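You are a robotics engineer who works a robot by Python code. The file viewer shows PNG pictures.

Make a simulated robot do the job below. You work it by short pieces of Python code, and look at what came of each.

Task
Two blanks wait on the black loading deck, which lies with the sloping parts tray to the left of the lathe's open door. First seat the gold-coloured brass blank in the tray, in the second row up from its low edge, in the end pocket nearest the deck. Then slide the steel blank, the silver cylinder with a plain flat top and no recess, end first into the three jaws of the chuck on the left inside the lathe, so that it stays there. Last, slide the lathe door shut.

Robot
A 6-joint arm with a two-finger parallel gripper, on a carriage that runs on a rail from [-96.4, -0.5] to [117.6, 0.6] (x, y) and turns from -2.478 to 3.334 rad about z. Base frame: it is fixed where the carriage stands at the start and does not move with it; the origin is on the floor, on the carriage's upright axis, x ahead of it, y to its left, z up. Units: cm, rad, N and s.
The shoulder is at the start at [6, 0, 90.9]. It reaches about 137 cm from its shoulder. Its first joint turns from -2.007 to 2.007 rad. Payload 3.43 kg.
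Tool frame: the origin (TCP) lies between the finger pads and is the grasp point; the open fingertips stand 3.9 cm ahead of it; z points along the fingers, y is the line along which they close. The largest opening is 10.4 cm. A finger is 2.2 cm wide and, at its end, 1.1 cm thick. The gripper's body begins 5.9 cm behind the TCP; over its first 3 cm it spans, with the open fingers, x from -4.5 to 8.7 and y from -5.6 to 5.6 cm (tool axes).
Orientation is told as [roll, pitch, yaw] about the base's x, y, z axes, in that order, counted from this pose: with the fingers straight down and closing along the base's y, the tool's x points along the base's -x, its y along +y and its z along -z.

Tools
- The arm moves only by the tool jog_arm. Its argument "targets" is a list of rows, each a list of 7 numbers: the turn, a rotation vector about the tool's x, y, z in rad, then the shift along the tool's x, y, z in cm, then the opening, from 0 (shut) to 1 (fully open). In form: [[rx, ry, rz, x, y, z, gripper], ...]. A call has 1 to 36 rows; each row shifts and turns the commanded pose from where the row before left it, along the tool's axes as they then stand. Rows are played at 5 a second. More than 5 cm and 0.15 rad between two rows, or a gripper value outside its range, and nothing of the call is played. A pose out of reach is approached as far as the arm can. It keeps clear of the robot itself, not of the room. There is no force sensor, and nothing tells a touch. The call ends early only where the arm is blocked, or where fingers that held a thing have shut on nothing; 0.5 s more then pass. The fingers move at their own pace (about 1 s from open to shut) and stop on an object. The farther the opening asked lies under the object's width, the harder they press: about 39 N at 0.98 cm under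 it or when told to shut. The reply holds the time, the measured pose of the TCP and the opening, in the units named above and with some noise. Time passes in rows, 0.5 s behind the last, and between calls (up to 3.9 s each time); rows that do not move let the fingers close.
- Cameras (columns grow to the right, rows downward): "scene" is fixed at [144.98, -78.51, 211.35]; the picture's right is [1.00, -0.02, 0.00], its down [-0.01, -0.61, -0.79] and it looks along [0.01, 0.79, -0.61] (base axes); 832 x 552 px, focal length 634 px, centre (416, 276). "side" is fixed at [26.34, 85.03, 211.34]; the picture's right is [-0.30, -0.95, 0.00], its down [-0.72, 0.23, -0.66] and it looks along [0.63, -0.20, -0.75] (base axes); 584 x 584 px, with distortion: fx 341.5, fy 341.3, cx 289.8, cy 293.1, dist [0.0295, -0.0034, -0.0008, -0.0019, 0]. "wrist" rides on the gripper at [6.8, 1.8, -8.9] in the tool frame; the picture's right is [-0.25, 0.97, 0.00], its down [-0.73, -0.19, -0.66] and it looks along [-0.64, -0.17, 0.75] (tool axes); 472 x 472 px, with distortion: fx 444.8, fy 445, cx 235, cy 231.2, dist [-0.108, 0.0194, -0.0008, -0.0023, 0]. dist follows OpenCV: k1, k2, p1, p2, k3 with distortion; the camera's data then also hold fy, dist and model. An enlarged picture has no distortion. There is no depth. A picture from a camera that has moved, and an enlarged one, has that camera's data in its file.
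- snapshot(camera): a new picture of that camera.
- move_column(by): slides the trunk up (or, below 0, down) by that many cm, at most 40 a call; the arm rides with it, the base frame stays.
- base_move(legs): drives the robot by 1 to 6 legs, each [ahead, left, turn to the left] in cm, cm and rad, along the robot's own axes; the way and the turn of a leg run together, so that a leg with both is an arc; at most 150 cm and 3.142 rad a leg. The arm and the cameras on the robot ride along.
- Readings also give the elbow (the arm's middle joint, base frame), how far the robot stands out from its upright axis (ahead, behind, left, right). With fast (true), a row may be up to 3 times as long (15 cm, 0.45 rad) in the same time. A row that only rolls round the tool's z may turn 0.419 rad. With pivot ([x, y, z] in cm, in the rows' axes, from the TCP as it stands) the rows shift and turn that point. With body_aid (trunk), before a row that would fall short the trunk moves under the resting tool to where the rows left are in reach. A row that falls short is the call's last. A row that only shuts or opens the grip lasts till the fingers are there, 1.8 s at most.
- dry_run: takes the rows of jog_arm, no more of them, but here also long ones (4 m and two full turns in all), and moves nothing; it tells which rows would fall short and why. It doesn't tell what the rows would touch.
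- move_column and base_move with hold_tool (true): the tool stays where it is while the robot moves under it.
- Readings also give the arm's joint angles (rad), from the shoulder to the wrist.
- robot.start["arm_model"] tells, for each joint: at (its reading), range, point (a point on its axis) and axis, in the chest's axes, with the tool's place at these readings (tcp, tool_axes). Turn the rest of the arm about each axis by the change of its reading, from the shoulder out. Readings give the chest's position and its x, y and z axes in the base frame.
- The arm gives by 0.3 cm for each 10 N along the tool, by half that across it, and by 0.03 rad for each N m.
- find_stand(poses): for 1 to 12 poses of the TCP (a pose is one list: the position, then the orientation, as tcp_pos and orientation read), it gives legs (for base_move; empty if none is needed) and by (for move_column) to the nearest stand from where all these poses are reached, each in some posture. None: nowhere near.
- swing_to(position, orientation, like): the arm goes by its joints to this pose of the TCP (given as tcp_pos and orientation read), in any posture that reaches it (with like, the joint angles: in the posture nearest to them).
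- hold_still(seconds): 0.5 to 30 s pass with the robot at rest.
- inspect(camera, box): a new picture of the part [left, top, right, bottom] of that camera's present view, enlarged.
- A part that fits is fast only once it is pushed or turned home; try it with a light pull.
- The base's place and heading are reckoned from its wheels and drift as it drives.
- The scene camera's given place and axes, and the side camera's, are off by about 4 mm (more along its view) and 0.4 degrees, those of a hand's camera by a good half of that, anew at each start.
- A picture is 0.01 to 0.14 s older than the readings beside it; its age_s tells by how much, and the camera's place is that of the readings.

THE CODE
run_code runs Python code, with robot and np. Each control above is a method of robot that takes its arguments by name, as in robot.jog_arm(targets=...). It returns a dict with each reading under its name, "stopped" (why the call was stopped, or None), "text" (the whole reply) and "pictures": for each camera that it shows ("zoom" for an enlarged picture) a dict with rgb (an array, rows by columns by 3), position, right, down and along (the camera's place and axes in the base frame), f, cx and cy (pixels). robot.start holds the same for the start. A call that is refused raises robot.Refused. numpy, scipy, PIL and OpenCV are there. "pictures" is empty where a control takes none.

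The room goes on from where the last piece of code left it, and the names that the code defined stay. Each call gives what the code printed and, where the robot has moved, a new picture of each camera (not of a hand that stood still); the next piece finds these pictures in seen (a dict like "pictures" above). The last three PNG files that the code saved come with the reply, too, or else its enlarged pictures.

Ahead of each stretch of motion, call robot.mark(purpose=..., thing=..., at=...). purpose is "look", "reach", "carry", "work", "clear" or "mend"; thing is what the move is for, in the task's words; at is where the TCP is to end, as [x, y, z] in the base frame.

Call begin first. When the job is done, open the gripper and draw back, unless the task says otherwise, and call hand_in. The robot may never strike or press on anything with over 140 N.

Request:
begin()

```text
The code runs in /workdir/runs/start0.
time: 0.0
tcp_pos: [95.22, 26.0, 110.87]
orientation: [0.001, -0.001, 0.0]
grip_width: 10.4
joint angles: [-0.283, 0.689, 0.0, 1.173, 0.0, 1.278, 0.283]
elbow: [51.79, 13.46, 141.16]
trunk travel left (down, up): [-52.4, 46.6]
robot x, y, heading: [0.13, -0.01, -0.002]
stands out: [140.6, 119.5, 37.9, 24.7]
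chest position: [0.11, -0.05, 90.99]
chest axes: [[1.0, 0.0, 0.0], [0.0, 1.0, 0.0], [0.0, 0.0, 1.0]]
at 0 s; pictures: scene, wrist, side
```

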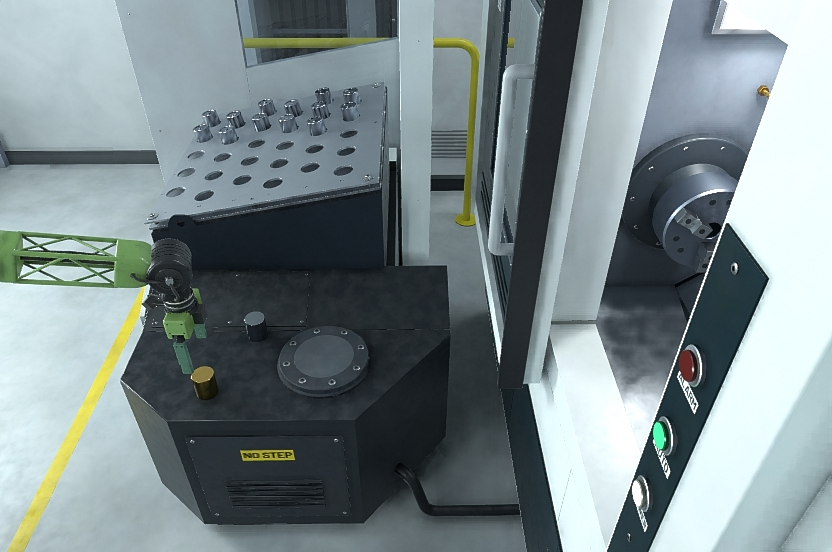

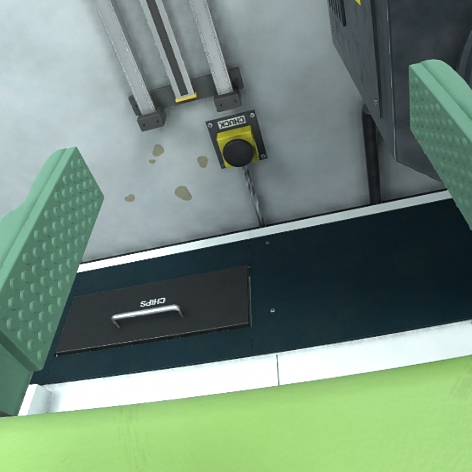

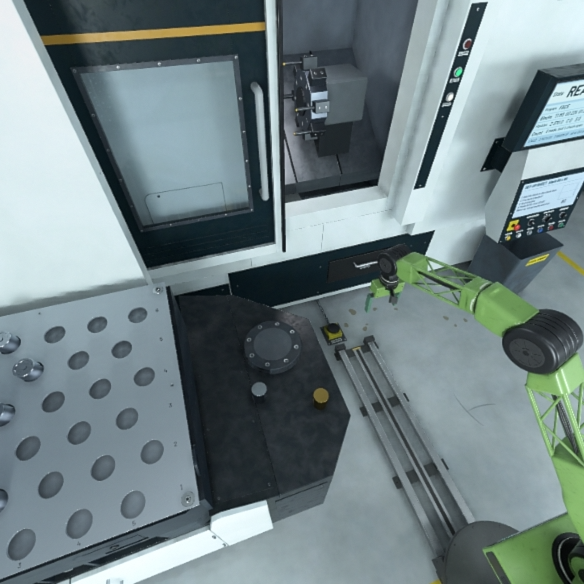

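```python
s=robot.start
for k,v in s.items():
    if k!='pictures': print(k,':',v)
for c,p in s['pictures'].items():
    print(c,{k:v for k,v in p.items() if k!='rgb'})
```

```text
stopped : None
text : time: 0.0
tcp_pos: [95.22, 26.0, 110.87]
orientation: [0.001, -0.001, 0.0]
grip_width: 10.4
joint angles: [-0.283, 0.689, 0.0, 1.173, 0.0, 1.278, 0.283]
elbow: [51.79, 13.46, 141.16]
trunk travel left (down, up): [-52.4, 46.6]
robot x, y, heading: [0.13, -0.01, -0.002]
stands out: [140.6, 119.5, 37.9, 24.7]
chest position: [0.11, -0.05, 90.99]
chest axes: [[1.0, 0.0, 0.0], [0.0, 1.0, 0.0], [0.0, 0.0, 1.0]]
time : 0.0
tcp_pos : [95.22, 26.0, 110.87]
orientation : [0.001, -0.001, 0.0]
grip_width : 10.4
joint angles : [-0.283, 0.689, 0.0, 1.173, 0.0, 1.278, 0.283]
elbow : [51.79, 13.46, 141.16]
trunk travel left (down, up) : [-52.4, 46.6]
robot x, y, heading : [0.13, -0.01, -0.002]
stands out : [140.6, 119.5, 37.9, 24.7]
chest position : [0.11, -0.05, 90.99]
chest axes : [[1.0, 0.0, 0.0], [0.0, 1.0, 0.0], [0.0, 0.0, 1.0]]
arm_model : {'at': [-0.28309, 0.68993, 0.0, 1.17373, 0.0, 1.27793, 0.28309], 'range': [[-1.95477, 1.95477], [-0.31416, 2.70526], [0.0, 0.0], [0.03491, 2.56563], [-2.86234, 2.86234], [-2.00713, 2.00713], [-3.00197, 3.00197]], 'point': [[6.0, 0.0, -10.0], [6.0, 0.0, 0.0], [18.65, 3.68, 15.96], [51.61, 13.27, 50.26], [66.43, 17.58, 50.45], [95.18, 25.95, 41.42], [95.18, 25.95, 34.42]], 'axis': [[0.0, 0.0, -1.0], [-0.2794, 0.9602, 0.0], [0.0, 0.0, 0.0], [-0.2794, 0.9602, 0.0], [0.9193, 0.2675, -0.2887], [-0.2794, 0.9602, 0.0001], [-0.0001, 0.0, -1.0]], 'slides': [False, False, False, False, False, False, False], 'tcp': [95.18, 25.95, 19.97], 'tool_axes': [[-1.0, -0.0001, 0.0001], [-0.0001, 1.0, 0.0], [-0.0001, 0.0, -1.0]]}
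scene {'position': array([144.98, -78.51, 211.35]), 'right': array([ 0.9999, -0.0153,  0.    ]), 'down': array([-0.0094, -0.6127, -0.7903]), 'along': array([ 0.0121,  0.7902, -0.6127]), 'f': 634.3, 'cx': 416.0, 'cy': 276.0, 'age_s': 0.041}
wrist {'position': array([ 88.44,  27.7 , 119.78]), 'right': array([ 2.531e-01,  9.674e-01, -3.000e-04]), 'down': array([ 0.7303, -0.1909,  0.656 ]), 'along': array([ 0.6345, -0.1663, -0.7548]), 'f': 444.8, 'cx': 235.0, 'cy': 231.2, 'fy': 445.0, 'dist': array([-0.108 ,  0.0194, -0.0008, -0.0023,  0.    ]), 'model': 'radial', 'age_s': 0.039}
side {'position': array([ 26.34,  85.03, 211.34]), 'right': array([-0.3024, -0.9532,  0.    ]), 'down': array([-0.7189,  0.2281, -0.6566]), 'along': array([ 0.6258, -0.1986, -0.7542]), 'f': 341.5, 'cx': 289.8, 'cy': 293.1, 'fy': 341.3, 'dist': array([ 0.0295, -0.0034, -0.0008, -0.0019,  0.    ]), 'model': 'radial', 'age_s': 0.09}
at 0 s; pictures: none, as the robot has not moved
```

```python
import cv2, os
from PIL import Image
from scipy.spatial.transform import Rotation as Rot
Z={}
def zoom(cam,box,name):
    r=robot.inspect(camera=cam,box=box)
    p=r['pictures']['zoom']; Z[name]=p
    Image.fromarray(p['rgb']).save(name+'.png')
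    print(name,p['rgb'].shape,{k:v for k,v in p.items() if k!='rgb'})
    return p
zoom('scene',[170,290,290,410],'sc_blanks')
zoom('side',[235,355,345,435],'sd_blanks')
zoom('scene',[610,120,770,290],'sc_chuck')
```

```text
sc_blanks (552, 832, 3) {'position': array([144.98, -78.51, 211.35]), 'right': array([ 0.9999, -0.0153,  0.    ]), 'down': array([-0.0094, -0.6127, -0.7903]), 'along': array([ 0.0121,  0.7902, -0.6127]), 'f': 2918.0, 'cx': 1271.6, 'cy': -64.4, 'age_s': 0.041}
sd_blanks (584, 584, 3) {'position': array([ 26.34,  85.03, 211.34]), 'right': array([-0.3024, -0.9532,  0.    ]), 'down': array([-0.7189,  0.2281, -0.6566]), 'along': array([ 0.6258, -0.1986, -0.7542]), 'f': 1816.3, 'cx': 290.4, 'cy': -248.5, 'age_s': 0.09}
sc_chuck (552, 832, 3) {'position': array([144.98, -78.51, 211.35]), 'right': array([ 0.9999, -0.0153,  0.    ]), 'down': array([-0.0094, -0.6127, -0.7903]), 'along': array([ 0.0121,  0.7902, -0.6127]), 'f': 2059.8, 'cx': -473.7, 'cy': 506.5, 'age_s': 0.041}
at 0 s; pictures: sc_blanks.png, sd_blanks.png, sc_chuck.png
```

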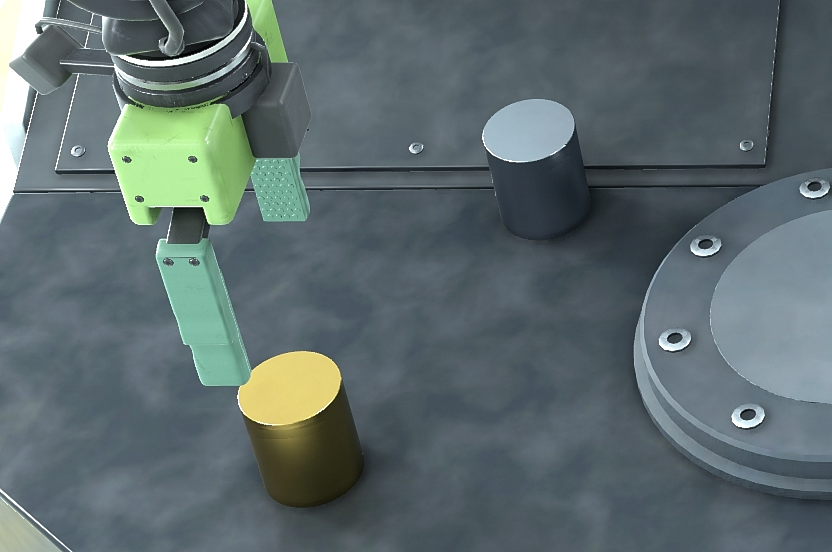

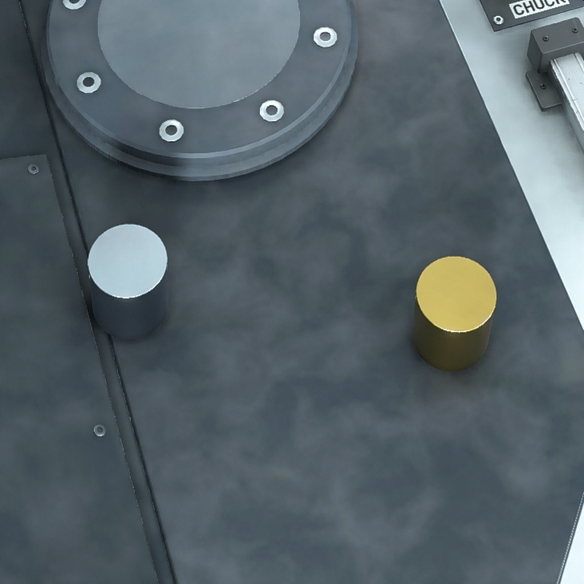

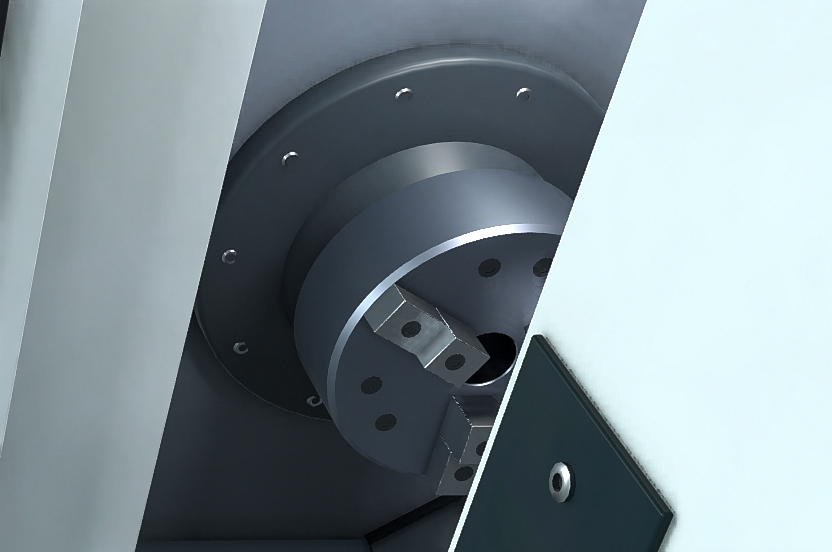

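```python
def ray(p,u,v):
    fx=p['f']; fy=p.get('fy',fx)
    if 'dist' in p and p['dist'] is not None:
        K=np.array([[fx,0,p['cx']],[0,fy,p['cy']],[0,0,1.]])
        x,y=cv2.undistortPoints(np.array([[[u,v]]],float),K,np.array(p['dist'],float))[0,0]
    else:
        x=(u-p['cx'])/fx; y=(v-p['cy'])/fy
    d=np.array(p['along'])+x*np.array(p['right'])+y*np.array(p['down'])
    return np.array(p['position'],float), d/np.linalg.norm(d)
def proj(p,P):
    P=np.atleast_2d(np.array(P,float))-np.array(p['position'])
    c=np.stack([P@p['right'],P@p['down'],P@p['along']],1)
    fx=p['f']; fy=p.get('fy',fx)
    x=c[:,0]/c[:,2]; y=c[:,1]/c[:,2]
    if 'dist' in p and p['dist'] is not None:
        k1,k2,p1,p2,k3=p['dist']; r2=x*x+y*y; R=1+k1*r2+k2*r2**2+k3*r2**3
        x,y=x*R+2*p1*x*y+p2*(r2+2*x*x), y*R+p1*(r2+2*y*y)+2*p2*x*y
    return np.stack([fx*x+p['cx'],fy*y+p['cy']],1)
def tri(*rs):
    A=np.zeros((3,3));b=np.zeros(3)
    for o,d in rs:
        M=np.eye(3)-np.outer(d,d);A+=M;b+=M@o
    X=np.linalg.solve(A,b)
    return X,[float(np.linalg.norm(np.cross(X-o,d))) for o,d in rs]
def onz(r,z):
    o,d=r; return o+d*(z-o[2])/d[2]
def onplane(r,P,n):
    o,d=r; return o+d*((np.array(P)-o)@n)/(d@n)
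np.set_printoptions(precision=3,suppress=True)
print('brass top',tri(ray(Z['sc_blanks'],290,388),ray(Z['sd_blanks'],456,294)))
print('steel top',tri(ray(Z['sc_blanks'],529,130.5),ray(Z['sd_blanks'],128,261)))
print('screw',tri(ray(Z['sc_blanks'],416,148),ray(Z['sd_blanks'],99,431)))
print('screw2',tri(ray(Z['sc_blanks'],746,145.5),ray(Z['sd_blanks'],33,168.5)))
zoom('scene',[135,70,405,240],'sc_tray')
zoom('side',[0,275,220,584],'sd_tray')
zoom('side',[200,0,480,280],'sd_lathe')
```

```text
brass top (array([82.961, 53.526, 72.284]), [0.575857508335781, 0.5758575083357818])
steel top (array([93.794, 78.09 , 72.403]), [0.7035304280749789, 0.703530428074992])
screw (array([83.44 , 83.54 , 66.019]), [0.6754676933740945, 0.6754676933741051])
screw2 (array([107.917,  83.576,  65.869]), [0.6418875898024473, 0.6418875898024274])
sc_tray (552, 832, 3) {'position': array([144.98, -78.51, 211.35]), 'right': array([ 1.   , -0.015,  0.   ]), 'down': array([-0.009, -0.613, -0.79 ]), 'along': array([ 0.012,  0.79 , -0.613]), 'f': 1954.7, 'cx': 865.9, 'cy': 648.9, 'age_s': 0.041}
sd_tray (584, 584, 3) {'position': array([ 26.34,  85.03, 211.34]), 'right': array([-0.302, -0.953,  0.   ]), 'down': array([-0.719,  0.228, -0.657]), 'along': array([ 0.626, -0.199, -0.754]), 'f': 656.5, 'cx': 562.0, 'cy': 34.6, 'age_s': 0.09}
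sd_lathe (584, 584, 3) {'position': array([ 26.34,  85.03, 211.34]), 'right': array([-0.302, -0.953,  0.   ]), 'down': array([-0.719,  0.228, -0.657]), 'along': array([ 0.626, -0.199, -0.754]), 'f': 716.0, 'cx': 187.5, 'cy': 606.4, 'age_s': 0.09}
at 0 s; pictures: sc_tray.png, sd_tray.png, sd_lathe.png
```

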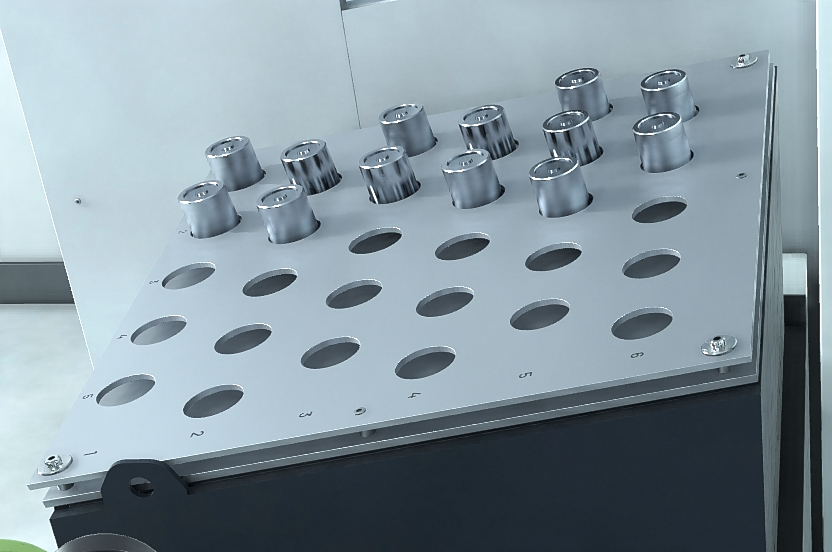

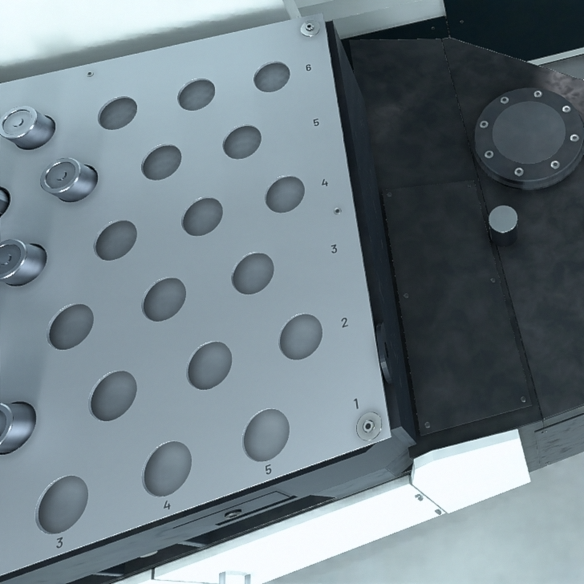

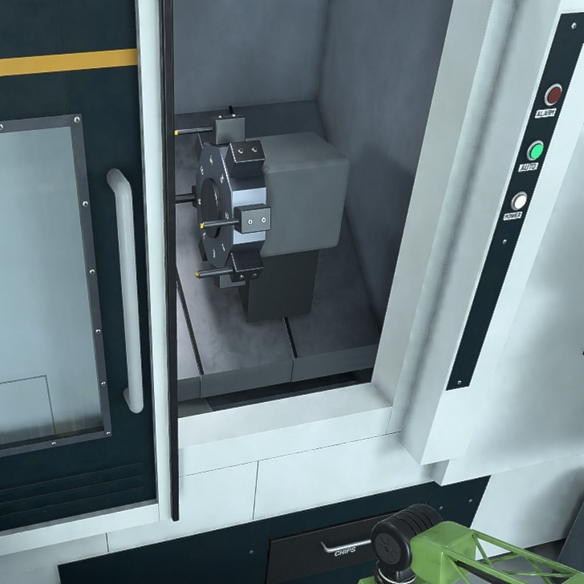

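```python
pairs={'1a':((125.5,390),(266,435)),'1b':((158.5,330),(167.5,468)),'1c':((188.5,275.5),(63,504)),
'2a':((213,401),(300.5,336)),'2b':((243,338.5),(210,365)),'2c':((270,282),(114,396)),
'3a':((330,353),(253,273)),'3b':((354,293.5),(164.5,299)),'3c':((375,240),(71,326)),
'4a':((425,362.5),(285.5,193.5)),'4b':((444.5,301.5),(202.5,216)),'4c':((462,246),(115.5,240)),
'5a':((539.5,314),(242,142)),'5b':((553,256),(162,162)),
'6a':((641.5,323),(272,77)),'6b':((651,263),(196.5,94.5)),'6c':((659.5,209),(118,113))}
H={}
for k,(a,b) in pairs.items():
    X,e=tri(ray(Z['sc_tray'],*a),ray(Z['sd_tray'],*b)); H[k]=X; print(k,X,round(e[0],2))
P=np.array(list(H.values())); c=P.mean(0); u,s_,vt=np.linalg.svd(P-c); print(vt[2],s_, np.degrees(np.arccos(abs(vt[2][2]))))
zoom('scene',[140,160,278,252],'sc_pocket')
zoom('side',[105,405,202,502],'sd_pocket')
zoom('side',[345,235,442,332],'sd_grip')
```

```text
1a [ 60.043 123.295  93.851] 0.89
1b [ 60.068 137.584  93.949] 0.96
1c [ 60.019 151.957  93.95 ] 1.06
2a [ 72.501 116.743  96.132] 0.82
2b [ 72.467 131.076  96.183] 0.98
2c [ 72.398 145.494  96.163] 1.11
3a [ 84.895 123.503  98.372] 0.88
3b [ 84.882 137.918  98.439] 1.02
3c [ 84.844 152.304  98.512] 1.05
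4a [ 97.395 116.848 100.737] 0.88
4b [ 97.356 131.357 100.745] 0.92
4c [ 97.273 145.87  100.749] 1.0
5a [109.799 123.787 102.995] 0.92
5b [109.757 138.123 103.119] 0.99
6a [122.28  117.147 105.32 ] 0.87
6b [122.301 131.632 105.374] 0.93
6c [122.302 146.078 105.384] 1.01
[-0.181 -0.003  0.983] [90.028 47.646  0.124] 10.444481753617957
sc_pocket (552, 832, 3) {'position': array([144.98, -78.51, 211.35]), 'right': array([ 1.   , -0.015,  0.   ]), 'down': array([-0.009, -0.613, -0.79 ]), 'along': array([ 0.012,  0.79 , -0.613]), 'f': 3806.1, 'cx': 1658.0, 'cy': 696.0, 'age_s': 0.041}
sd_pocket (584, 584, 3) {'position': array([ 26.34,  85.03, 211.34]), 'right': array([-0.302, -0.953,  0.   ]), 'down': array([-0.719,  0.228, -0.657]), 'along': array([ 0.626, -0.199, -0.754]), 'f': 2079.5, 'cx': 1109.9, 'cy': -674.1, 'age_s': 0.09}
sd_grip (584, 584, 3) {'position': array([ 26.34,  85.03, 211.34]), 'right': array([-0.302, -0.953,  0.   ]), 'down': array([-0.719,  0.228, -0.657]), 'along': array([ 0.626, -0.199, -0.754]), 'f': 2057.1, 'cx': -331.3, 'cy': 349.7, 'age_s': 0.09}
at 0 s; pictures: sc_pocket.png, sd_pocket.png, sd_grip.png
```

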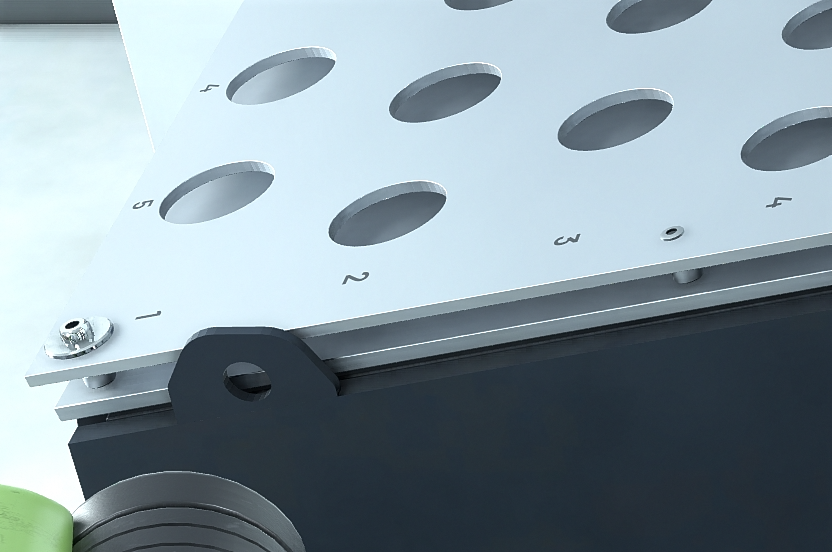

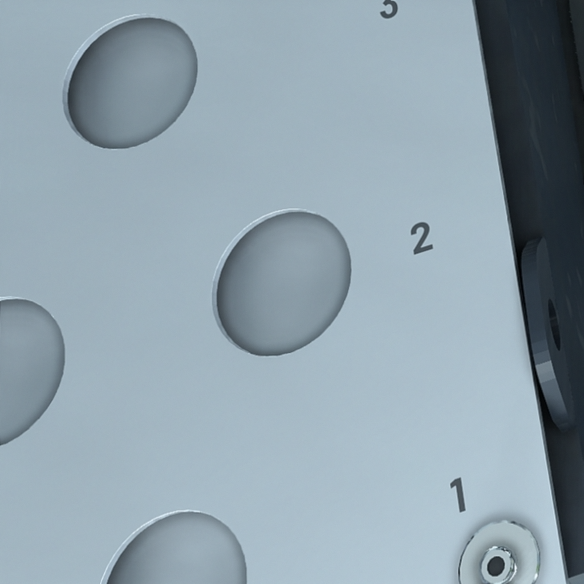

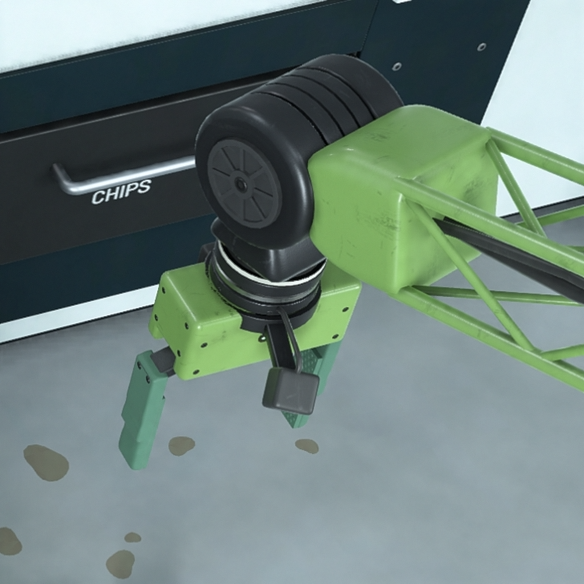

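```python
def overlay(p,pts,name,r=3):
    im=p['rgb'].copy()
    for q in proj(p,pts):
        if np.all(np.abs(q)<5000): cv2.circle(im,(int(round(q[0]*16)),int(round(q[1]*16))),int(r*16),(255,0,0),1,cv2.LINE_AA,4)
    Image.fromarray(im).save(name+'.png')
T=np.array([95.22,26.0,110.87])
pts=[T+[dx,dy,-3.9] for dx in(-1.1,1.1) for dy in(-6.3,-5.2,5.2,6.3)]
zoom('scene',[140,295,240,387],'sc_grip')
zoom('side',[355,270,410,325],'sd_grip2')
for n in ['sc_grip','sd_grip2']:
    print(np.c_[np.array(pts)-T,proj(Z[n],pts)]); overlay(Z[n],pts,n,2)
overlay(s['pictures']['wrist'],pts,'w0'); print(proj(s['pictures']['wrist'],pts))
```

```text
sc_grip (552, 832, 3) {'position': array([144.98, -78.51, 211.35]), 'right': array([ 1.   , -0.015,  0.   ]), 'down': array([-0.009, -0.613, -0.79 ]), 'along': array([ 0.012,  0.79 , -0.613]), 'f': 3806.1, 'cx': 1772.0, 'cy': -114.0, 'age_s': 0.041}
sd_grip2 (584, 584, 3) {'position': array([ 26.34,  85.03, 211.34]), 'right': array([-0.302, -0.953,  0.   ]), 'down': array([-0.719,  0.228, -0.657]), 'along': array([ 0.626, -0.199, -0.754]), 'f': 3629.9, 'cx': -692.1, 'cy': 245.0, 'age_s': 0.09}
[[ -1.1    -6.3    -3.9   358.117 501.601]
 [ -1.1    -5.2    -3.9   366.332 479.739]
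 [ -1.1     5.2    -3.9   439.292 285.565]
 [ -1.1     6.3    -3.9   446.544 266.264]
 [  1.1    -6.3    -3.9   417.777 500.926]
 [  1.1    -5.2    -3.9   425.624 479.073]
 [  1.1     5.2    -3.9   495.324 284.969]
 [  1.1     6.3    -3.9   502.252 265.675]]
[[ -1.1    -6.3    -3.9   438.655 377.643]
 [ -1.1    -5.2    -3.9   412.073 384.662]
 [ -1.1     5.2    -3.9   156.4   452.173]
 [ -1.1     6.3    -3.9   128.889 459.437]
 [  1.1    -6.3    -3.9   409.34  333.922]
 [  1.1    -5.2    -3.9   382.982 340.798]
 [  1.1     5.2    -3.9   129.5   406.931]
 [  1.1     6.3    -3.9   102.229 414.046]]
[[ 46.909 149.705]
 [ 75.995 141.936]
 [398.592  63.865]
 [435.582  55.863]
 [ 77.225 200.347]
 [104.502 194.027]
 [401.002 128.695]
 [434.733 121.656]]
at 0 s; pictures: sc_grip.png, sd_grip2.png, w0.png
```

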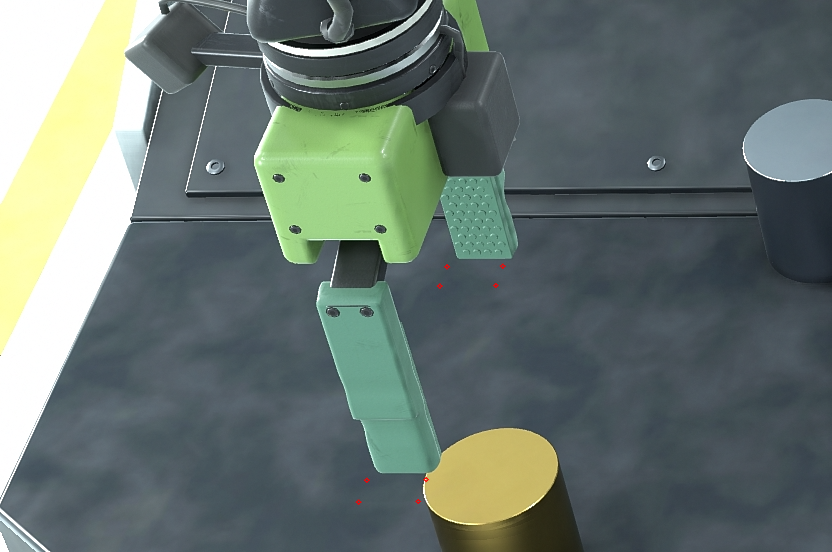

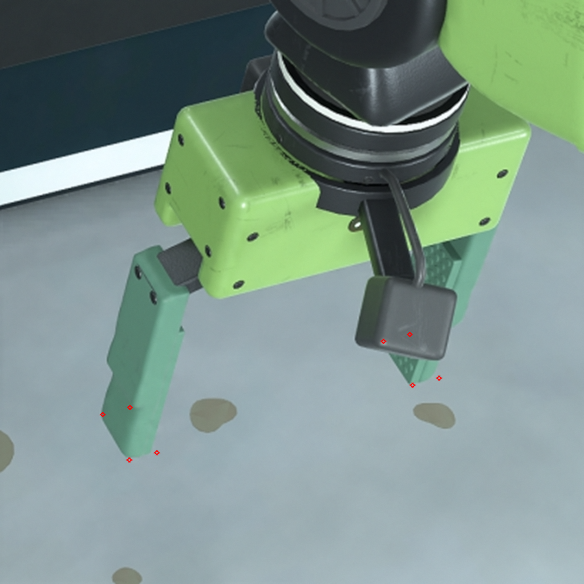

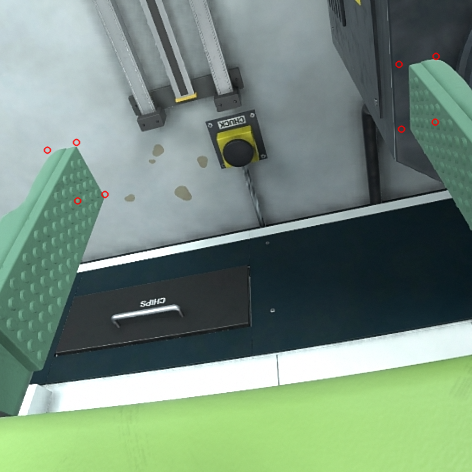

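```python
zoom('scene',[440,30,680,290],'sc_door')
zoom('scene',[440,280,720,552],'sc_sill')
zoom('side',[200,60,330,270],'sd_door')
```

```text
sc_door (552, 832, 3) {'position': array([144.98, -78.51, 211.35]), 'right': array([ 1.   , -0.015,  0.   ]), 'down': array([-0.009, -0.613, -0.79 ]), 'along': array([ 0.012,  0.79 , -0.613]), 'f': 1346.8, 'cx': 110.3, 'cy': 522.3, 'age_s': 0.041}
sc_sill (552, 832, 3) {'position': array([144.98, -78.51, 211.35]), 'right': array([ 1.   , -0.015,  0.   ]), 'down': array([-0.009, -0.613, -0.79 ]), 'along': array([ 0.012,  0.79 , -0.613]), 'f': 1287.4, 'cx': 83.2, 'cy': -8.1, 'age_s': 0.041}
sd_door (584, 584, 3) {'position': array([ 26.34,  85.03, 211.34]), 'right': array([-0.302, -0.953,  0.   ]), 'down': array([-0.719,  0.228, -0.657]), 'along': array([ 0.626, -0.199, -0.754]), 'f': 963.8, 'cx': 361.5, 'cy': 649.0, 'age_s': 0.09}
at 0 s; pictures: sc_door.png, sc_sill.png, sd_door.png
```

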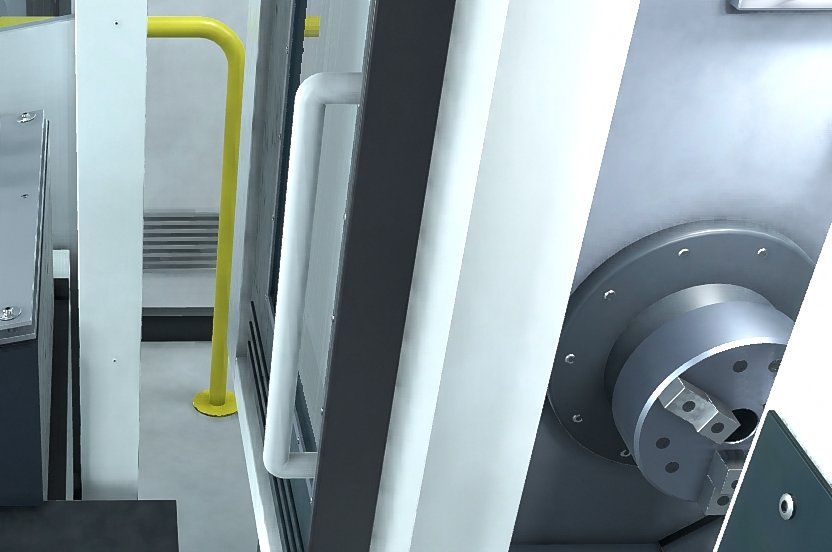

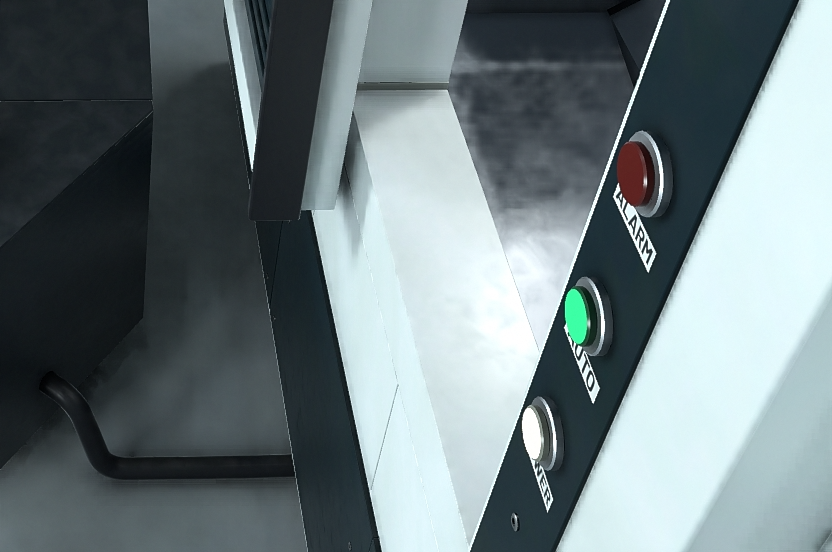

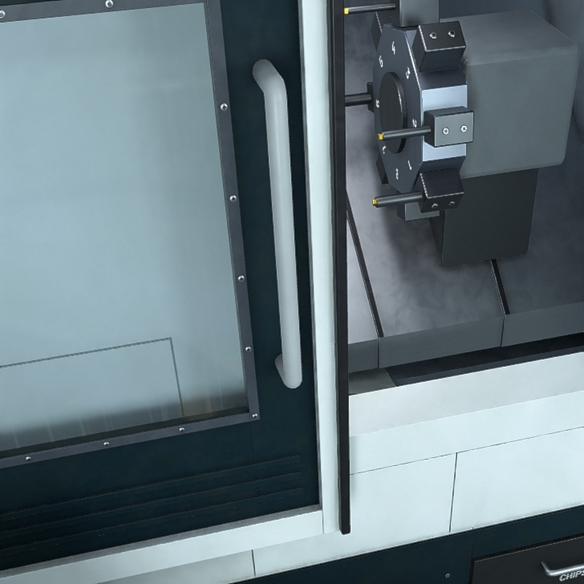

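```python
zoom('side',[400,0,500,110],'sd_btn')
zoom('scene',[265,315,385,405],'sc_flange')
zoom('side',[235,310,315,390],'sd_flange')
```

```text
sd_btn (584, 584, 3) {'position': array([ 26.34,  85.03, 211.34]), 'right': array([-0.302, -0.953,  0.   ]), 'down': array([-0.719,  0.228, -0.657]), 'along': array([ 0.626, -0.199, -0.754]), 'f': 1869.6, 'cx': -572.0, 'cy': 1569.8, 'age_s': 0.09}
sc_flange (552, 832, 3) {'position': array([144.98, -78.51, 211.35]), 'right': array([ 1.   , -0.015,  0.   ]), 'down': array([-0.009, -0.613, -0.79 ]), 'along': array([ 0.012,  0.79 , -0.613]), 'f': 3890.7, 'cx': 974.1, 'cy': -239.2, 'age_s': 0.041}
sd_flange (584, 584, 3) {'position': array([ 26.34,  85.03, 211.34]), 'right': array([-0.302, -0.953,  0.   ]), 'down': array([-0.719,  0.228, -0.657]), 'along': array([ 0.626, -0.199, -0.754]), 'f': 2495.3, 'cx': 399.6, 'cy': -123.3, 'age_s': 0.09}
at 0 s; pictures: sd_btn.png, sc_flange.png, sd_flange.png
```

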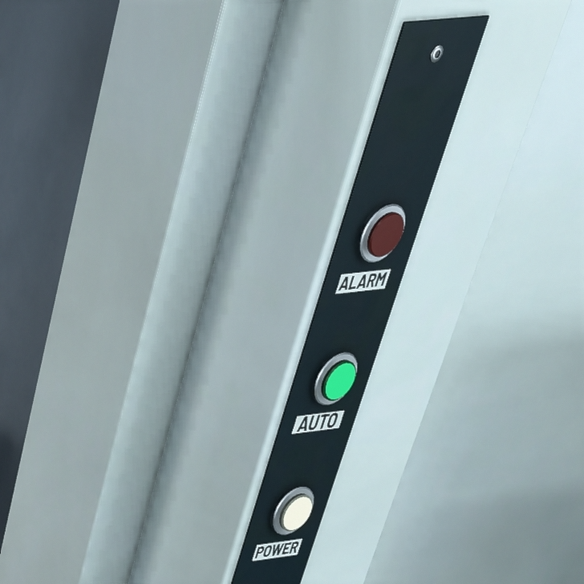

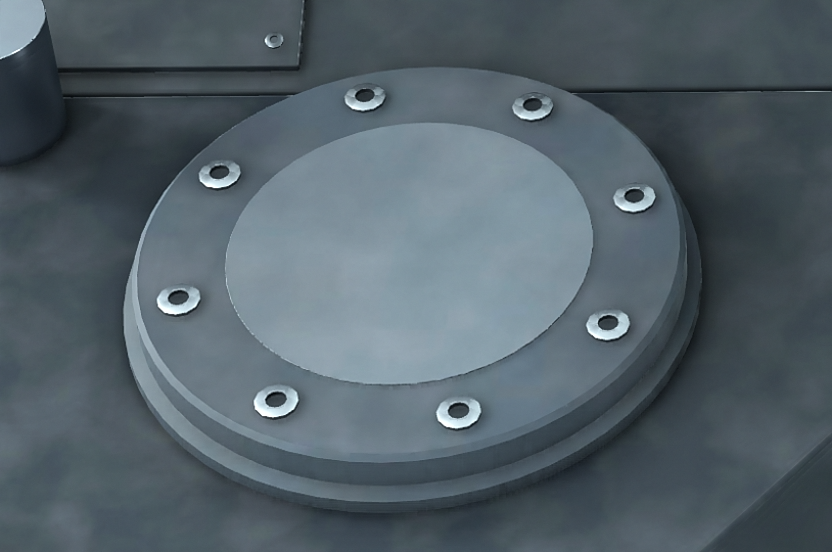

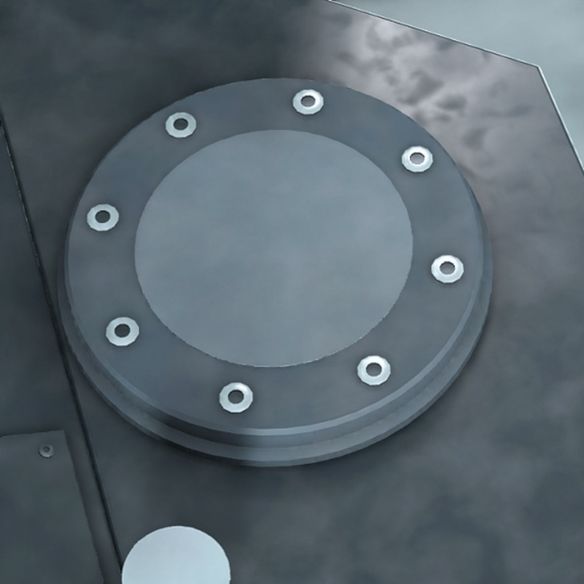

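```python
zoom('side',[300,290,400,390],'sd_floor')
zoom('wrist',[100,60,300,260],'w_floor')
zoom('side',[270,150,440,320],'sd_sill')
```

```text
sd_floor (584, 584, 3) {'position': array([ 26.34,  85.03, 211.34]), 'right': array([-0.302, -0.953,  0.   ]), 'down': array([-0.719,  0.228, -0.657]), 'along': array([ 0.626, -0.199, -0.754]), 'f': 1995.9, 'cx': -59.5, 'cy': 18.2, 'age_s': 0.09}
w_floor (472, 472, 3) {'position': array([ 88.44,  27.7 , 119.78]), 'right': array([ 0.253,  0.967, -0.   ]), 'down': array([ 0.73 , -0.191,  0.656]), 'along': array([ 0.634, -0.166, -0.755]), 'f': 1026.8, 'cx': 318.6, 'cy': 404.6, 'age_s': 0.039}
sd_sill (584, 584, 3) {'position': array([ 26.34,  85.03, 211.34]), 'right': array([-0.302, -0.953,  0.   ]), 'down': array([-0.719,  0.228, -0.657]), 'along': array([ 0.626, -0.199, -0.754]), 'f': 1176.7, 'cx': 68.0, 'cy': 490.6, 'age_s': 0.09}
at 0 s; pictures: sd_floor.png, w_floor.png, sd_sill.png
```

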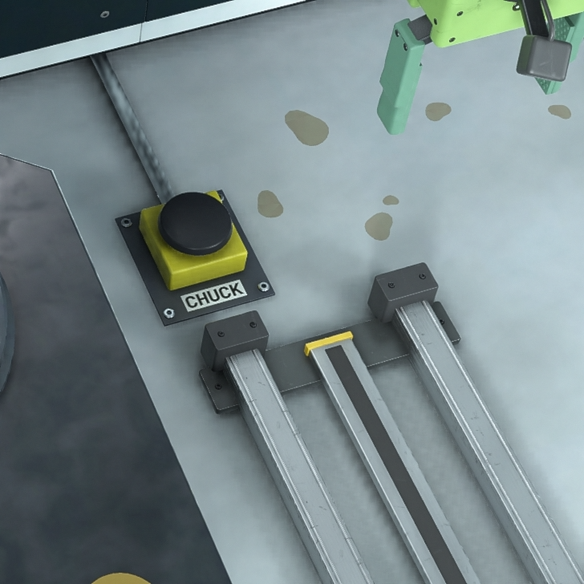

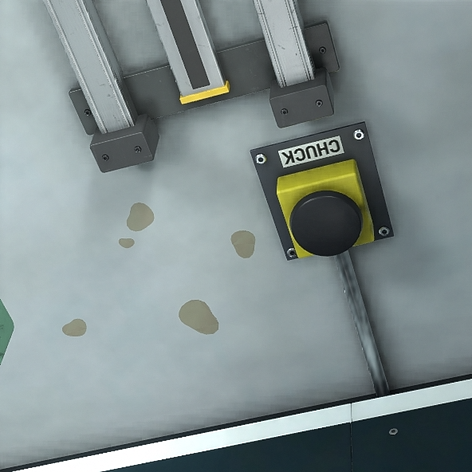

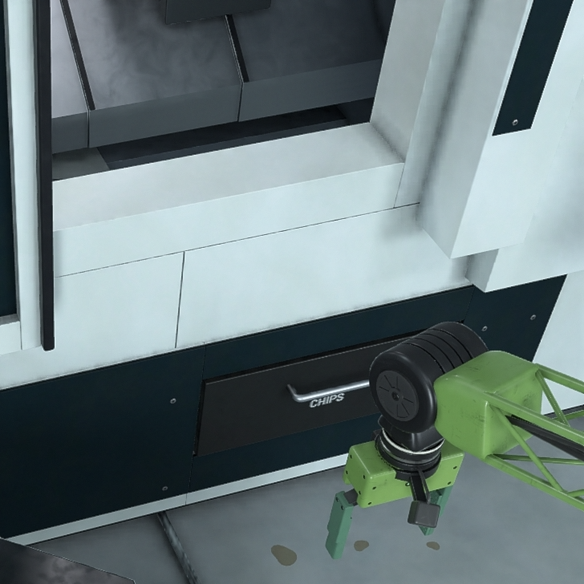

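```python
from scipy.optimize import least_squares
CAL={c:np.zeros(6) for c in('scene','side','wrist')}
def corr(p,cam,cal=None):
    c=(cal or CAL)[cam]
    R=np.stack([p['right'],p['down'],p['along']],1)
    U,_,Vt=np.linalg.svd(R); R=U@Vt
    R2=R@Rot.from_rotvec(c[:3]).as_matrix()
    q=dict(p); q['position']=np.array(p['position'])+R@c[3:]
    q['right'],q['down'],q['along']=R2[:,0],R2[:,1],R2[:,2]
    return q
def camof(n): return 'scene' if n.startswith('sc') else 'side' if n.startswith('sd') else 'wrist'
def C(n): return corr(Z[n],camof(n))
Z['w0']=s['pictures']['wrist'];Z['sc0']=s['pictures']['scene'];Z['sd0']=s['pictures']['side']
OBS={}  # id -> list of (pic,u,v)
def ob(i,*a): OBS.setdefault(i,[]).extend(a)
for k,(a,b) in pairs.items(): ob('h'+k,('sc_tray',*a),('sd_tray',*b))
ob('brass',('sc_blanks',290,388),('sd_blanks',456,294))
ob('steel',('sc_blanks',529,130.5),('sd_blanks',128,261))
ob('s1',('sc_blanks',416,148),('sd_blanks',99,431))
ob('s2',('sc_flange',274,39.5),('sd_flange',46,451))
fl_sc=[(365,95),(533,104),(634,195.5),(608,322.5),(458,410),(276,399),(178,297.5),(219,172)]
fl_sd=[(102,216.5),(180.5,124),(308,101),(417,158),(447.5,268),(374,370),(235.5,397),(122,330.5)]
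for i in range(8): ob('f%d'%i,('sc_flange',*fl_sc[i]),('sd_flange',*fl_sd[i]))
ob('red',('sc_sill',631.5,174),('sd_btn',387.5,235));ob('green',('sc_sill',577.5,317),('sd_btn',340.5,381.5));ob('white',('sc_sill',532.5,435),('sd_btn',297.5,513))
ob('pscrew',('sc_chuck',557,482),('sd_btn',437.5,54))
ob('tb1',('sc_pocket',72.5,325),('sd_pocket',496,566))
ob('st1',('sd_floor',307,127),('w_floor',199,316));ob('st2',('sd_floor',270,204),('w_floor',244,243.5));ob('st3',('sd_floor',391,200.5),('w_floor',126.5,243));ob('st4',('sd_floor',438,111),('w_floor',75,327.5))
ob('p1',('sd_floor',169,313),('w_floor',359,135));ob('p2',('sd_floor',264.5,286),('w_floor',261,159));ob('p3',('sd_floor',126,222),('w_floor',384,232))
ob('ls',('sd_floor',105,14),('w_floor',393,432))
ob('ls2',('sd_sill',173,401),('w0',272.5,311))
KNOWN=[('sc_grip',T+[0,-6.2,-3.85],407.5,472,2),('sc_grip',T+[0,5.2,-3.9],484,258.5,2),('sd_grip2',T+[-1.1,-5.2,-3.9],413,385,3),
 ('w0',T+[-1.1,-5.2,-3.9],77,147,6),('w0',T+[1.1,-5.2,-3.9],104,197,6),('w0',T+[-1.1,5.2,-3.9],409,65,6),('w0',T+[1.1,5.2,-3.9],411,128,6)]
ZC={'st1':0,'st2':0,'st3':0,'st4':0}
def solve(verbose=True):
    cams=['scene','side','wrist']
    def res(x,ret=False):
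        cal={c:x[6*i:6*i+6] for i,c in enumerate(cams)}
        PC={}
        def G(n):
            if n not in PC: PC[n]=corr(Z[n],camof(n),cal)
            return PC[n]
        r=[];X={}
        for c in cams:
            k=0.55 if c=='wrist' else 1
            r+=list(cal[c][:3]/(0.005*k))+list(cal[c][3:]/(np.array([.3,.3,.5])*k))
        for i,o in OBS.items():
            if len(o)<2: continue
            rs=[ray(G(n),u,v) for n,u,v in o]
            P,e=tri(*rs)
            A=np.zeros((3,3));b=np.zeros(3);ws=[]
            for (oo,d),(n,u,v) in zip(rs,o):
                sg=np.hypot(np.linalg.norm(P-oo)*0.8/Z[n]['f'],0.06 if camof(n)=='wrist' else 0.02); ws.append(1/sg)
                M=(np.eye(3)-np.outer(d,d))/sg**2;A+=M;b+=M@oo
            P=np.linalg.solve(A,b)
            X[i]=(P,[float(np.linalg.norm(np.cross(P-oo,d))) for oo,d in rs])
            for (oo,d),w in zip(rs,ws): r+=list(np.cross(P-oo,d)*w)
            if i in ZC: r.append((P[2]-ZC[i])/0.4)
        for n,P,u,v,sg in KNOWN: r+=list((proj(G(n),P)[0]-[u,v])/sg)
        return (cal,X) if ret else np.array(r)
    o=least_squares(res,np.concatenate([CAL[c] for c in cams]),x_scale=np.tile([.005]*3+[.3]*3,3),loss='soft_l1',f_scale=2)
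    cal,X=res(o.x,True); CAL.update(cal)
    print('cost',o.cost)
    for c in cams: print(c,np.degrees(cal[c][:3]),cal[c][3:])
    if verbose:
        for i,(P,e) in X.items(): print(i,P,np.round(e,2))
        for n,P,u,v,sg in KNOWN: print(n,proj(C(n),P)[0]-[u,v])
    return {i:v[0] for i,v in X.items()}
X=solve()
```

```text
cost 2428.4035561360224
scene [-0.315 -0.107 -0.157] [-0.403  0.049  0.116]
side [-0.093 -0.102  0.05 ] [ 0.248 -0.227 -0.112]
wrist [ 0.118 -0.09   0.066] [-0.11  -0.099  0.275]
h1a [ 59.626 123.242  92.678] [0.03 0.06]
h1b [ 59.611 137.648  92.733] [0.03 0.06]
h1c [ 59.531 152.143  92.704] [0.05 0.11]
h2a [ 72.128 116.57   95.115] [0.01 0.04]
h2b [ 72.088 131.019  95.144] [0.04 0.1 ]
h2c [ 72.001 145.544  95.105] [0.08 0.21]
h3a [ 84.534 123.33   97.468] [0. 0.]
h3b [ 84.507 137.831  97.522] [0.04 0.1 ]
h3c [ 84.423 152.274  97.564] [0.02 0.06]
h4a [ 97.054 116.616  99.961] [0.01 0.02]
h4b [ 96.975 131.172  99.937] [0.   0.01]
h4c [ 96.863 145.737  99.923] [0.01 0.02]
h5a [109.427 123.555 102.301] [0.01 0.04]
h5b [109.357 137.925 102.41 ] [0.02 0.06]
h6a [121.89  116.884 104.71 ] [0.01 0.02]
h6b [121.878 131.387 104.744] [0.01 0.02]
h6c [121.851 145.852 104.744] [0.01 0.05]
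brass [82.717 53.064 71.409] [0.03 0.04]
steel [93.53  77.751 71.5  ] [0.01 0.01]
s1 [83.144 83.224 64.975] [0.05 0.06]
s2 [107.63   83.339  64.954] [0.03 0.04]
f0 [116.143  74.286  71.485] [2.52 3.66]
f1 [123.881  69.367  73.182] [0.26 0.41]
f2 [127.849  61.953  71.805] [1.88 3.2 ]
f3 [125.764  56.206  67.715] [2.97 5.24]
f4 [118.317  55.582  62.679] [2.41 4.13]
f5 [109.921  60.716  60.041] [0.22 0.34]
f6 [106.005  68.452  62.124] [2.42 3.53]
f7 [108.777  73.973  67.165] [3.55 4.99]
red [169.446 -38.756 169.638] [0.   0.01]
green [169.43  -38.775 159.605] [0.   0.01]
white [169.399 -38.803 149.594] [0.04 0.11]
pscrew [170.313 -38.721 180.632] [0.   0.03]
tb1 [ 55.895 107.716  93.06 ] [0.04 0.04]
st1 [167.991 -11.155   0.132] [0.1  0.14]
st2 [157.696  -1.165   0.574] [0.02 0.02]
st3 [154.27  -16.955  -0.738] [0.01 0.01]
st4 [165.279 -29.159   0.064] [0.02 0.03]
p1 [146.302  17.456   0.508] [0. 0.]
p2 [146.072   4.767   1.036] [0. 0.]
p3 [161.093  17.427  -0.021] [0. 0.]
ls [182.693  13.182  15.725] [0.02 0.02]
ls2 [182.31   13.322  43.184] [0.08 0.16]
sc_grip [-1.736 -0.056]
sc_grip [0.173 0.954]
sd_grip2 [-1.665 -1.104]
w0 [-0.011 -2.585]
w0 [2.01  0.259]
w0 [-2.768 -0.426]
w0 [-2.861  2.596]
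at 0 s; pictures: none, as the robot has not moved
```

```python
for i in range(8): OBS['f%d'%i]=[('sc_flange',*fl_sc[i]),('sd_flange',*fl_sd[i-1])]
X=solve()
def t2(a,b): return tri(ray(C(a[0]),*a[1:]),ray(C(b[0]),*b[1:]))
print('handle top bend',t2(('sc_door',311,90),('sd_door',274,84)))
print('handle bottom bend',t2(('sc_door',277,464),('sd_door',292,378)))
print('door seal bottom front corner',t2(('sc_sill',251,220),('sd_door',350,533)))
print('seam',t2(('sc_sill',398,385),('sd_sill',184.5,251.5)))
print('seam low',t2(('sc_sill',371,494),('sd_sill',176,349)))
```

```text
cost 11.15370432911918
scene [-0.284 -0.173 -0.345] [-0.251 -0.05   0.061]
side [-0.078 -0.064 -0.029] [ 0.11  -0.132 -0.354]
wrist [ 0.116 -0.135  0.02 ] [-0.102 -0.093  0.234]
h1a [ 59.362 123.273  92.638] [0.01 0.02]
h1b [ 59.32  137.659  92.723] [0.01 0.03]
h1c [ 59.214 152.123  92.726] [0.01 0.02]
h2a [ 71.886 116.615  95.1  ] [0.04 0.1 ]
h2b [ 71.815 131.049  95.156] [0.01 0.04]
h2c [ 71.697 145.547  95.146] [0.06 0.14]
h3a [ 84.281 123.381  97.498] [0.02 0.05]
h3b [ 84.221 137.861  97.577] [0.02 0.05]
h3c [ 84.105 152.27   97.648] [0.   0.01]
h4a [ 96.819 116.689 100.011] [0.   0.01]
h4b [ 96.704 131.228 100.01 ] [0.01 0.03]
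h4c [ 96.557 145.763 100.021] [0. 0.]
h5a [109.176 123.637 102.39 ] [0.01 0.03]
h5b [109.068 137.985 102.521] [0.02 0.06]
h6a [121.657 116.992 104.818] [0.01 0.04]
h6b [121.605 131.476 104.872] [0.01 0.05]
h6c [121.538 145.911 104.893] [0.02 0.08]
brass [82.667 53.074 71.336] [0. 0.]
steel [93.431 77.804 71.473] [0.02 0.02]
s1 [83.03  83.264 64.919] [0.02 0.03]
s2 [107.533  83.409  64.965] [0.01 0.01]
f0 [113.563  76.735  66.939] [0.   0.01]
f1 [122.721  75.97   66.936] [0. 0.]
f2 [128.603  68.913  66.94 ] [0.01 0.01]
f3 [127.822  59.761  66.93 ] [0. 0.]
f4 [120.781  53.851  66.954] [0.01 0.02]
f5 [111.651  54.638  66.943] [0.01 0.01]
f6 [105.717  61.669  66.911] [0.   0.01]
f7 [106.51   70.837  66.924] [0.01 0.01]
red [169.534 -38.688 169.858] [0. 0.]
green [169.532 -38.707 159.83 ] [0.01 0.03]
white [169.514 -38.732 149.82 ] [0.02 0.05]
pscrew [170.387 -38.647 180.841] [0.   0.01]
tb1 [ 55.676 107.764  92.991] [0.01 0.01]
st1 [168.054 -11.316   0.035] [0.1  0.14]
st2 [157.735  -1.311   0.476] [0.01 0.02]
st3 [154.263 -17.091  -0.734] [0.01 0.01]
st4 [165.253 -29.274   0.133] [0.03 0.04]
p1 [146.327  17.327   0.372] [0.01 0.01]
p2 [146.091   4.626   0.938] [0.   0.01]
p3 [161.148  17.3    -0.176] [0. 0.]
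ls [182.824  13.065  15.554] [0.02 0.03]
ls2 [182.454  13.239  43.055] [0.09 0.17]
sc_grip [-2.461 -0.254]
sc_grip [0.313 1.016]
sd_grip2 [-2.687 -1.46 ]
w0 [ 0.666 -2.641]
w0 [2.542 0.07 ]
w0 [-3.036 -0.025]
w0 [-3.115  2.799]
handle top bend (array([166.107,  53.05 , 163.087]), [0.3234921439643787, 0.3234921439643371])
handle bottom bend (array([166.339,  53.099, 117.315]), [0.1804080832469154, 0.18040808324689142])
door seal bottom front corner (array([169.441,  42.326,  76.399]), [0.0905598776825529, 0.09055987768253611])
seam (array([183.539,  13.274,  79.736]), [0.00367565788035548, 0.0036756578803348954])
seam low (array([183.61 ,  13.159,  56.108]), [0.01919201059172539, 0.019192010591672935])
at 0 s; pictures: none, as the robot has not moved
```

```python
from scipy.ndimage import map_coordinates, gaussian_filter
def basis(n):
    n=np.array(n,float);n/=np.linalg.norm(n)
    a=np.cross([0,1,0],n) if abs(n[1])<0.9 else np.cross([0,0,1],n)
    a/=np.linalg.norm(a); return a,np.cross(n,a),n
def circ(c,n,r,th=None):
    a,b,n=basis(n); th=np.linspace(0,2*np.pi,72,endpoint=False) if th is None else th
    return np.array(c)+r*(np.outer(np.cos(th),a)+np.outer(np.sin(th),b))
def edges(p,c,n,r,w=6,th=None,sig=1.0,sign=0):
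    th=np.linspace(0,2*np.pi,72,endpoint=False) if th is None else th
    q=proj(p,circ(c,n,r,th)); q2=proj(p,circ(c,n,r,th+0.01)); t=q2-q; t/=np.linalg.norm(t,axis=1)[:,None]
    N=np.c_[t[:,1],-t[:,0]]; cc=proj(p,c)[0]; N*=np.sign(((q-cc)*N).sum(1))[:,None]
    im=[gaussian_filter(p['rgb'][...,k].astype(float),sig) for k in range(3)]
    ss=np.arange(-w,w+.01,.25); out=[]
    for a,nn in zip(q,N):
        xy=a+ss[:,None]*nn
        if xy.min()<1 or xy[:,0].max()>im[0].shape[1]-2 or xy[:,1].max()>im[0].shape[0]-2: continue
        v=np.stack([map_coordinates(i,[xy[:,1],xy[:,0]],order=1) for i in im],1)
        g=(v[4:]-v[:-4]); g=np.linalg.norm(g,axis=1) if sign==0 else sign*g.sum(1)
        out.append(xy[2+np.argmax(g)])
    return np.array(out)
def fitplane_circle(p,E,c,n):
    a,b,n=basis(n); Q=np.array([onplane(ray(p,*e),c,n) for e in E])-c; q=np.c_[Q@a,Q@b]
    o=least_squares(lambda x:np.linalg.norm(q-x[:2],axis=1)-x[2],[0,0,3],loss='cauchy',f_scale=0.03)
    return np.array(c)+o.x[0]*a+o.x[1]*b,o.x[2],np.median(np.abs(o.fun))
def draw(p,curves,name,scale=1):
    im=cv2.resize(p['rgb'],None,fx=scale,fy=scale,interpolation=cv2.INTER_CUBIC) if scale!=1 else p['rgb'].copy()
    for cv in curves:
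        q=(proj(p,cv)+0.5)*scale-0.5
        if np.abs(q).max()<1e4: cv2.polylines(im,[np.round(q*16).astype(np.int32)],True,(255,0,0),1,cv2.LINE_AA,4)
    Image.fromarray(im).save(name+'.png')
for k in['brass','steel']:
    for n in['sc_blanks','sd_blanks']:
        p=C(n);print(k,n,fitplane_circle(p,edges(p,X[k],[0,0,1],3.3,w=9),X[k],[0,0,1]))
P=np.array([X['h'+k] for k in pairs]);nt=np.linalg.svd(P-P.mean(0))[2][2];nt*=np.sign(nt[2]);print(nt,np.degrees(np.arccos(nt[2])))
for n in['sc_pocket','sd_pocket']:
    p=C(n);print(n,fitplane_circle(p,edges(p,X['h2a'],nt,3.6,w=8),X['h2a'],nt))
draw(C('sc_blanks'),[circ(X[k]-[0,0,h],[0,0,1],3.3) for k in['brass','steel'] for h in(0,7)],'a')
draw(C('sc_pocket'),[circ(X['h2a']-h*nt,nt,3.6) for h in(0,0.6,3)],'b')
draw(C('sd_pocket'),[circ(X['h2a']-h*nt,nt,3.6) for h in(0,)],'c')
```

```text
brass sc_blanks (array([82.591, 53.122, 71.336]), np.float64(3.2601270213524245), np.float64(0.017192615289979285))
brass sd_blanks (array([82.721, 53.052, 71.336]), np.float64(3.2592721971427703), np.float64(0.01717649540530064))
steel sc_blanks (array([93.423, 77.89 , 71.473]), np.float64(3.349341481698771), np.float64(0.04288388590276493))
steel sd_blanks (array([93.499, 77.842, 71.473]), np.float64(3.253876043332607), np.float64(0.024035888816672957))
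[-0.192 -0.004  0.981] 11.080070919458931
sc_pocket (array([ 71.875, 116.588,  95.098]), np.float64(3.524922258128239), np.float64(0.018961223452852005))
sd_pocket (array([ 71.867, 116.563,  95.096]), np.float64(3.459198366023299), np.float64(0.02306278612823176))
at 0 s; pictures: a.png, b.png, c.png
```

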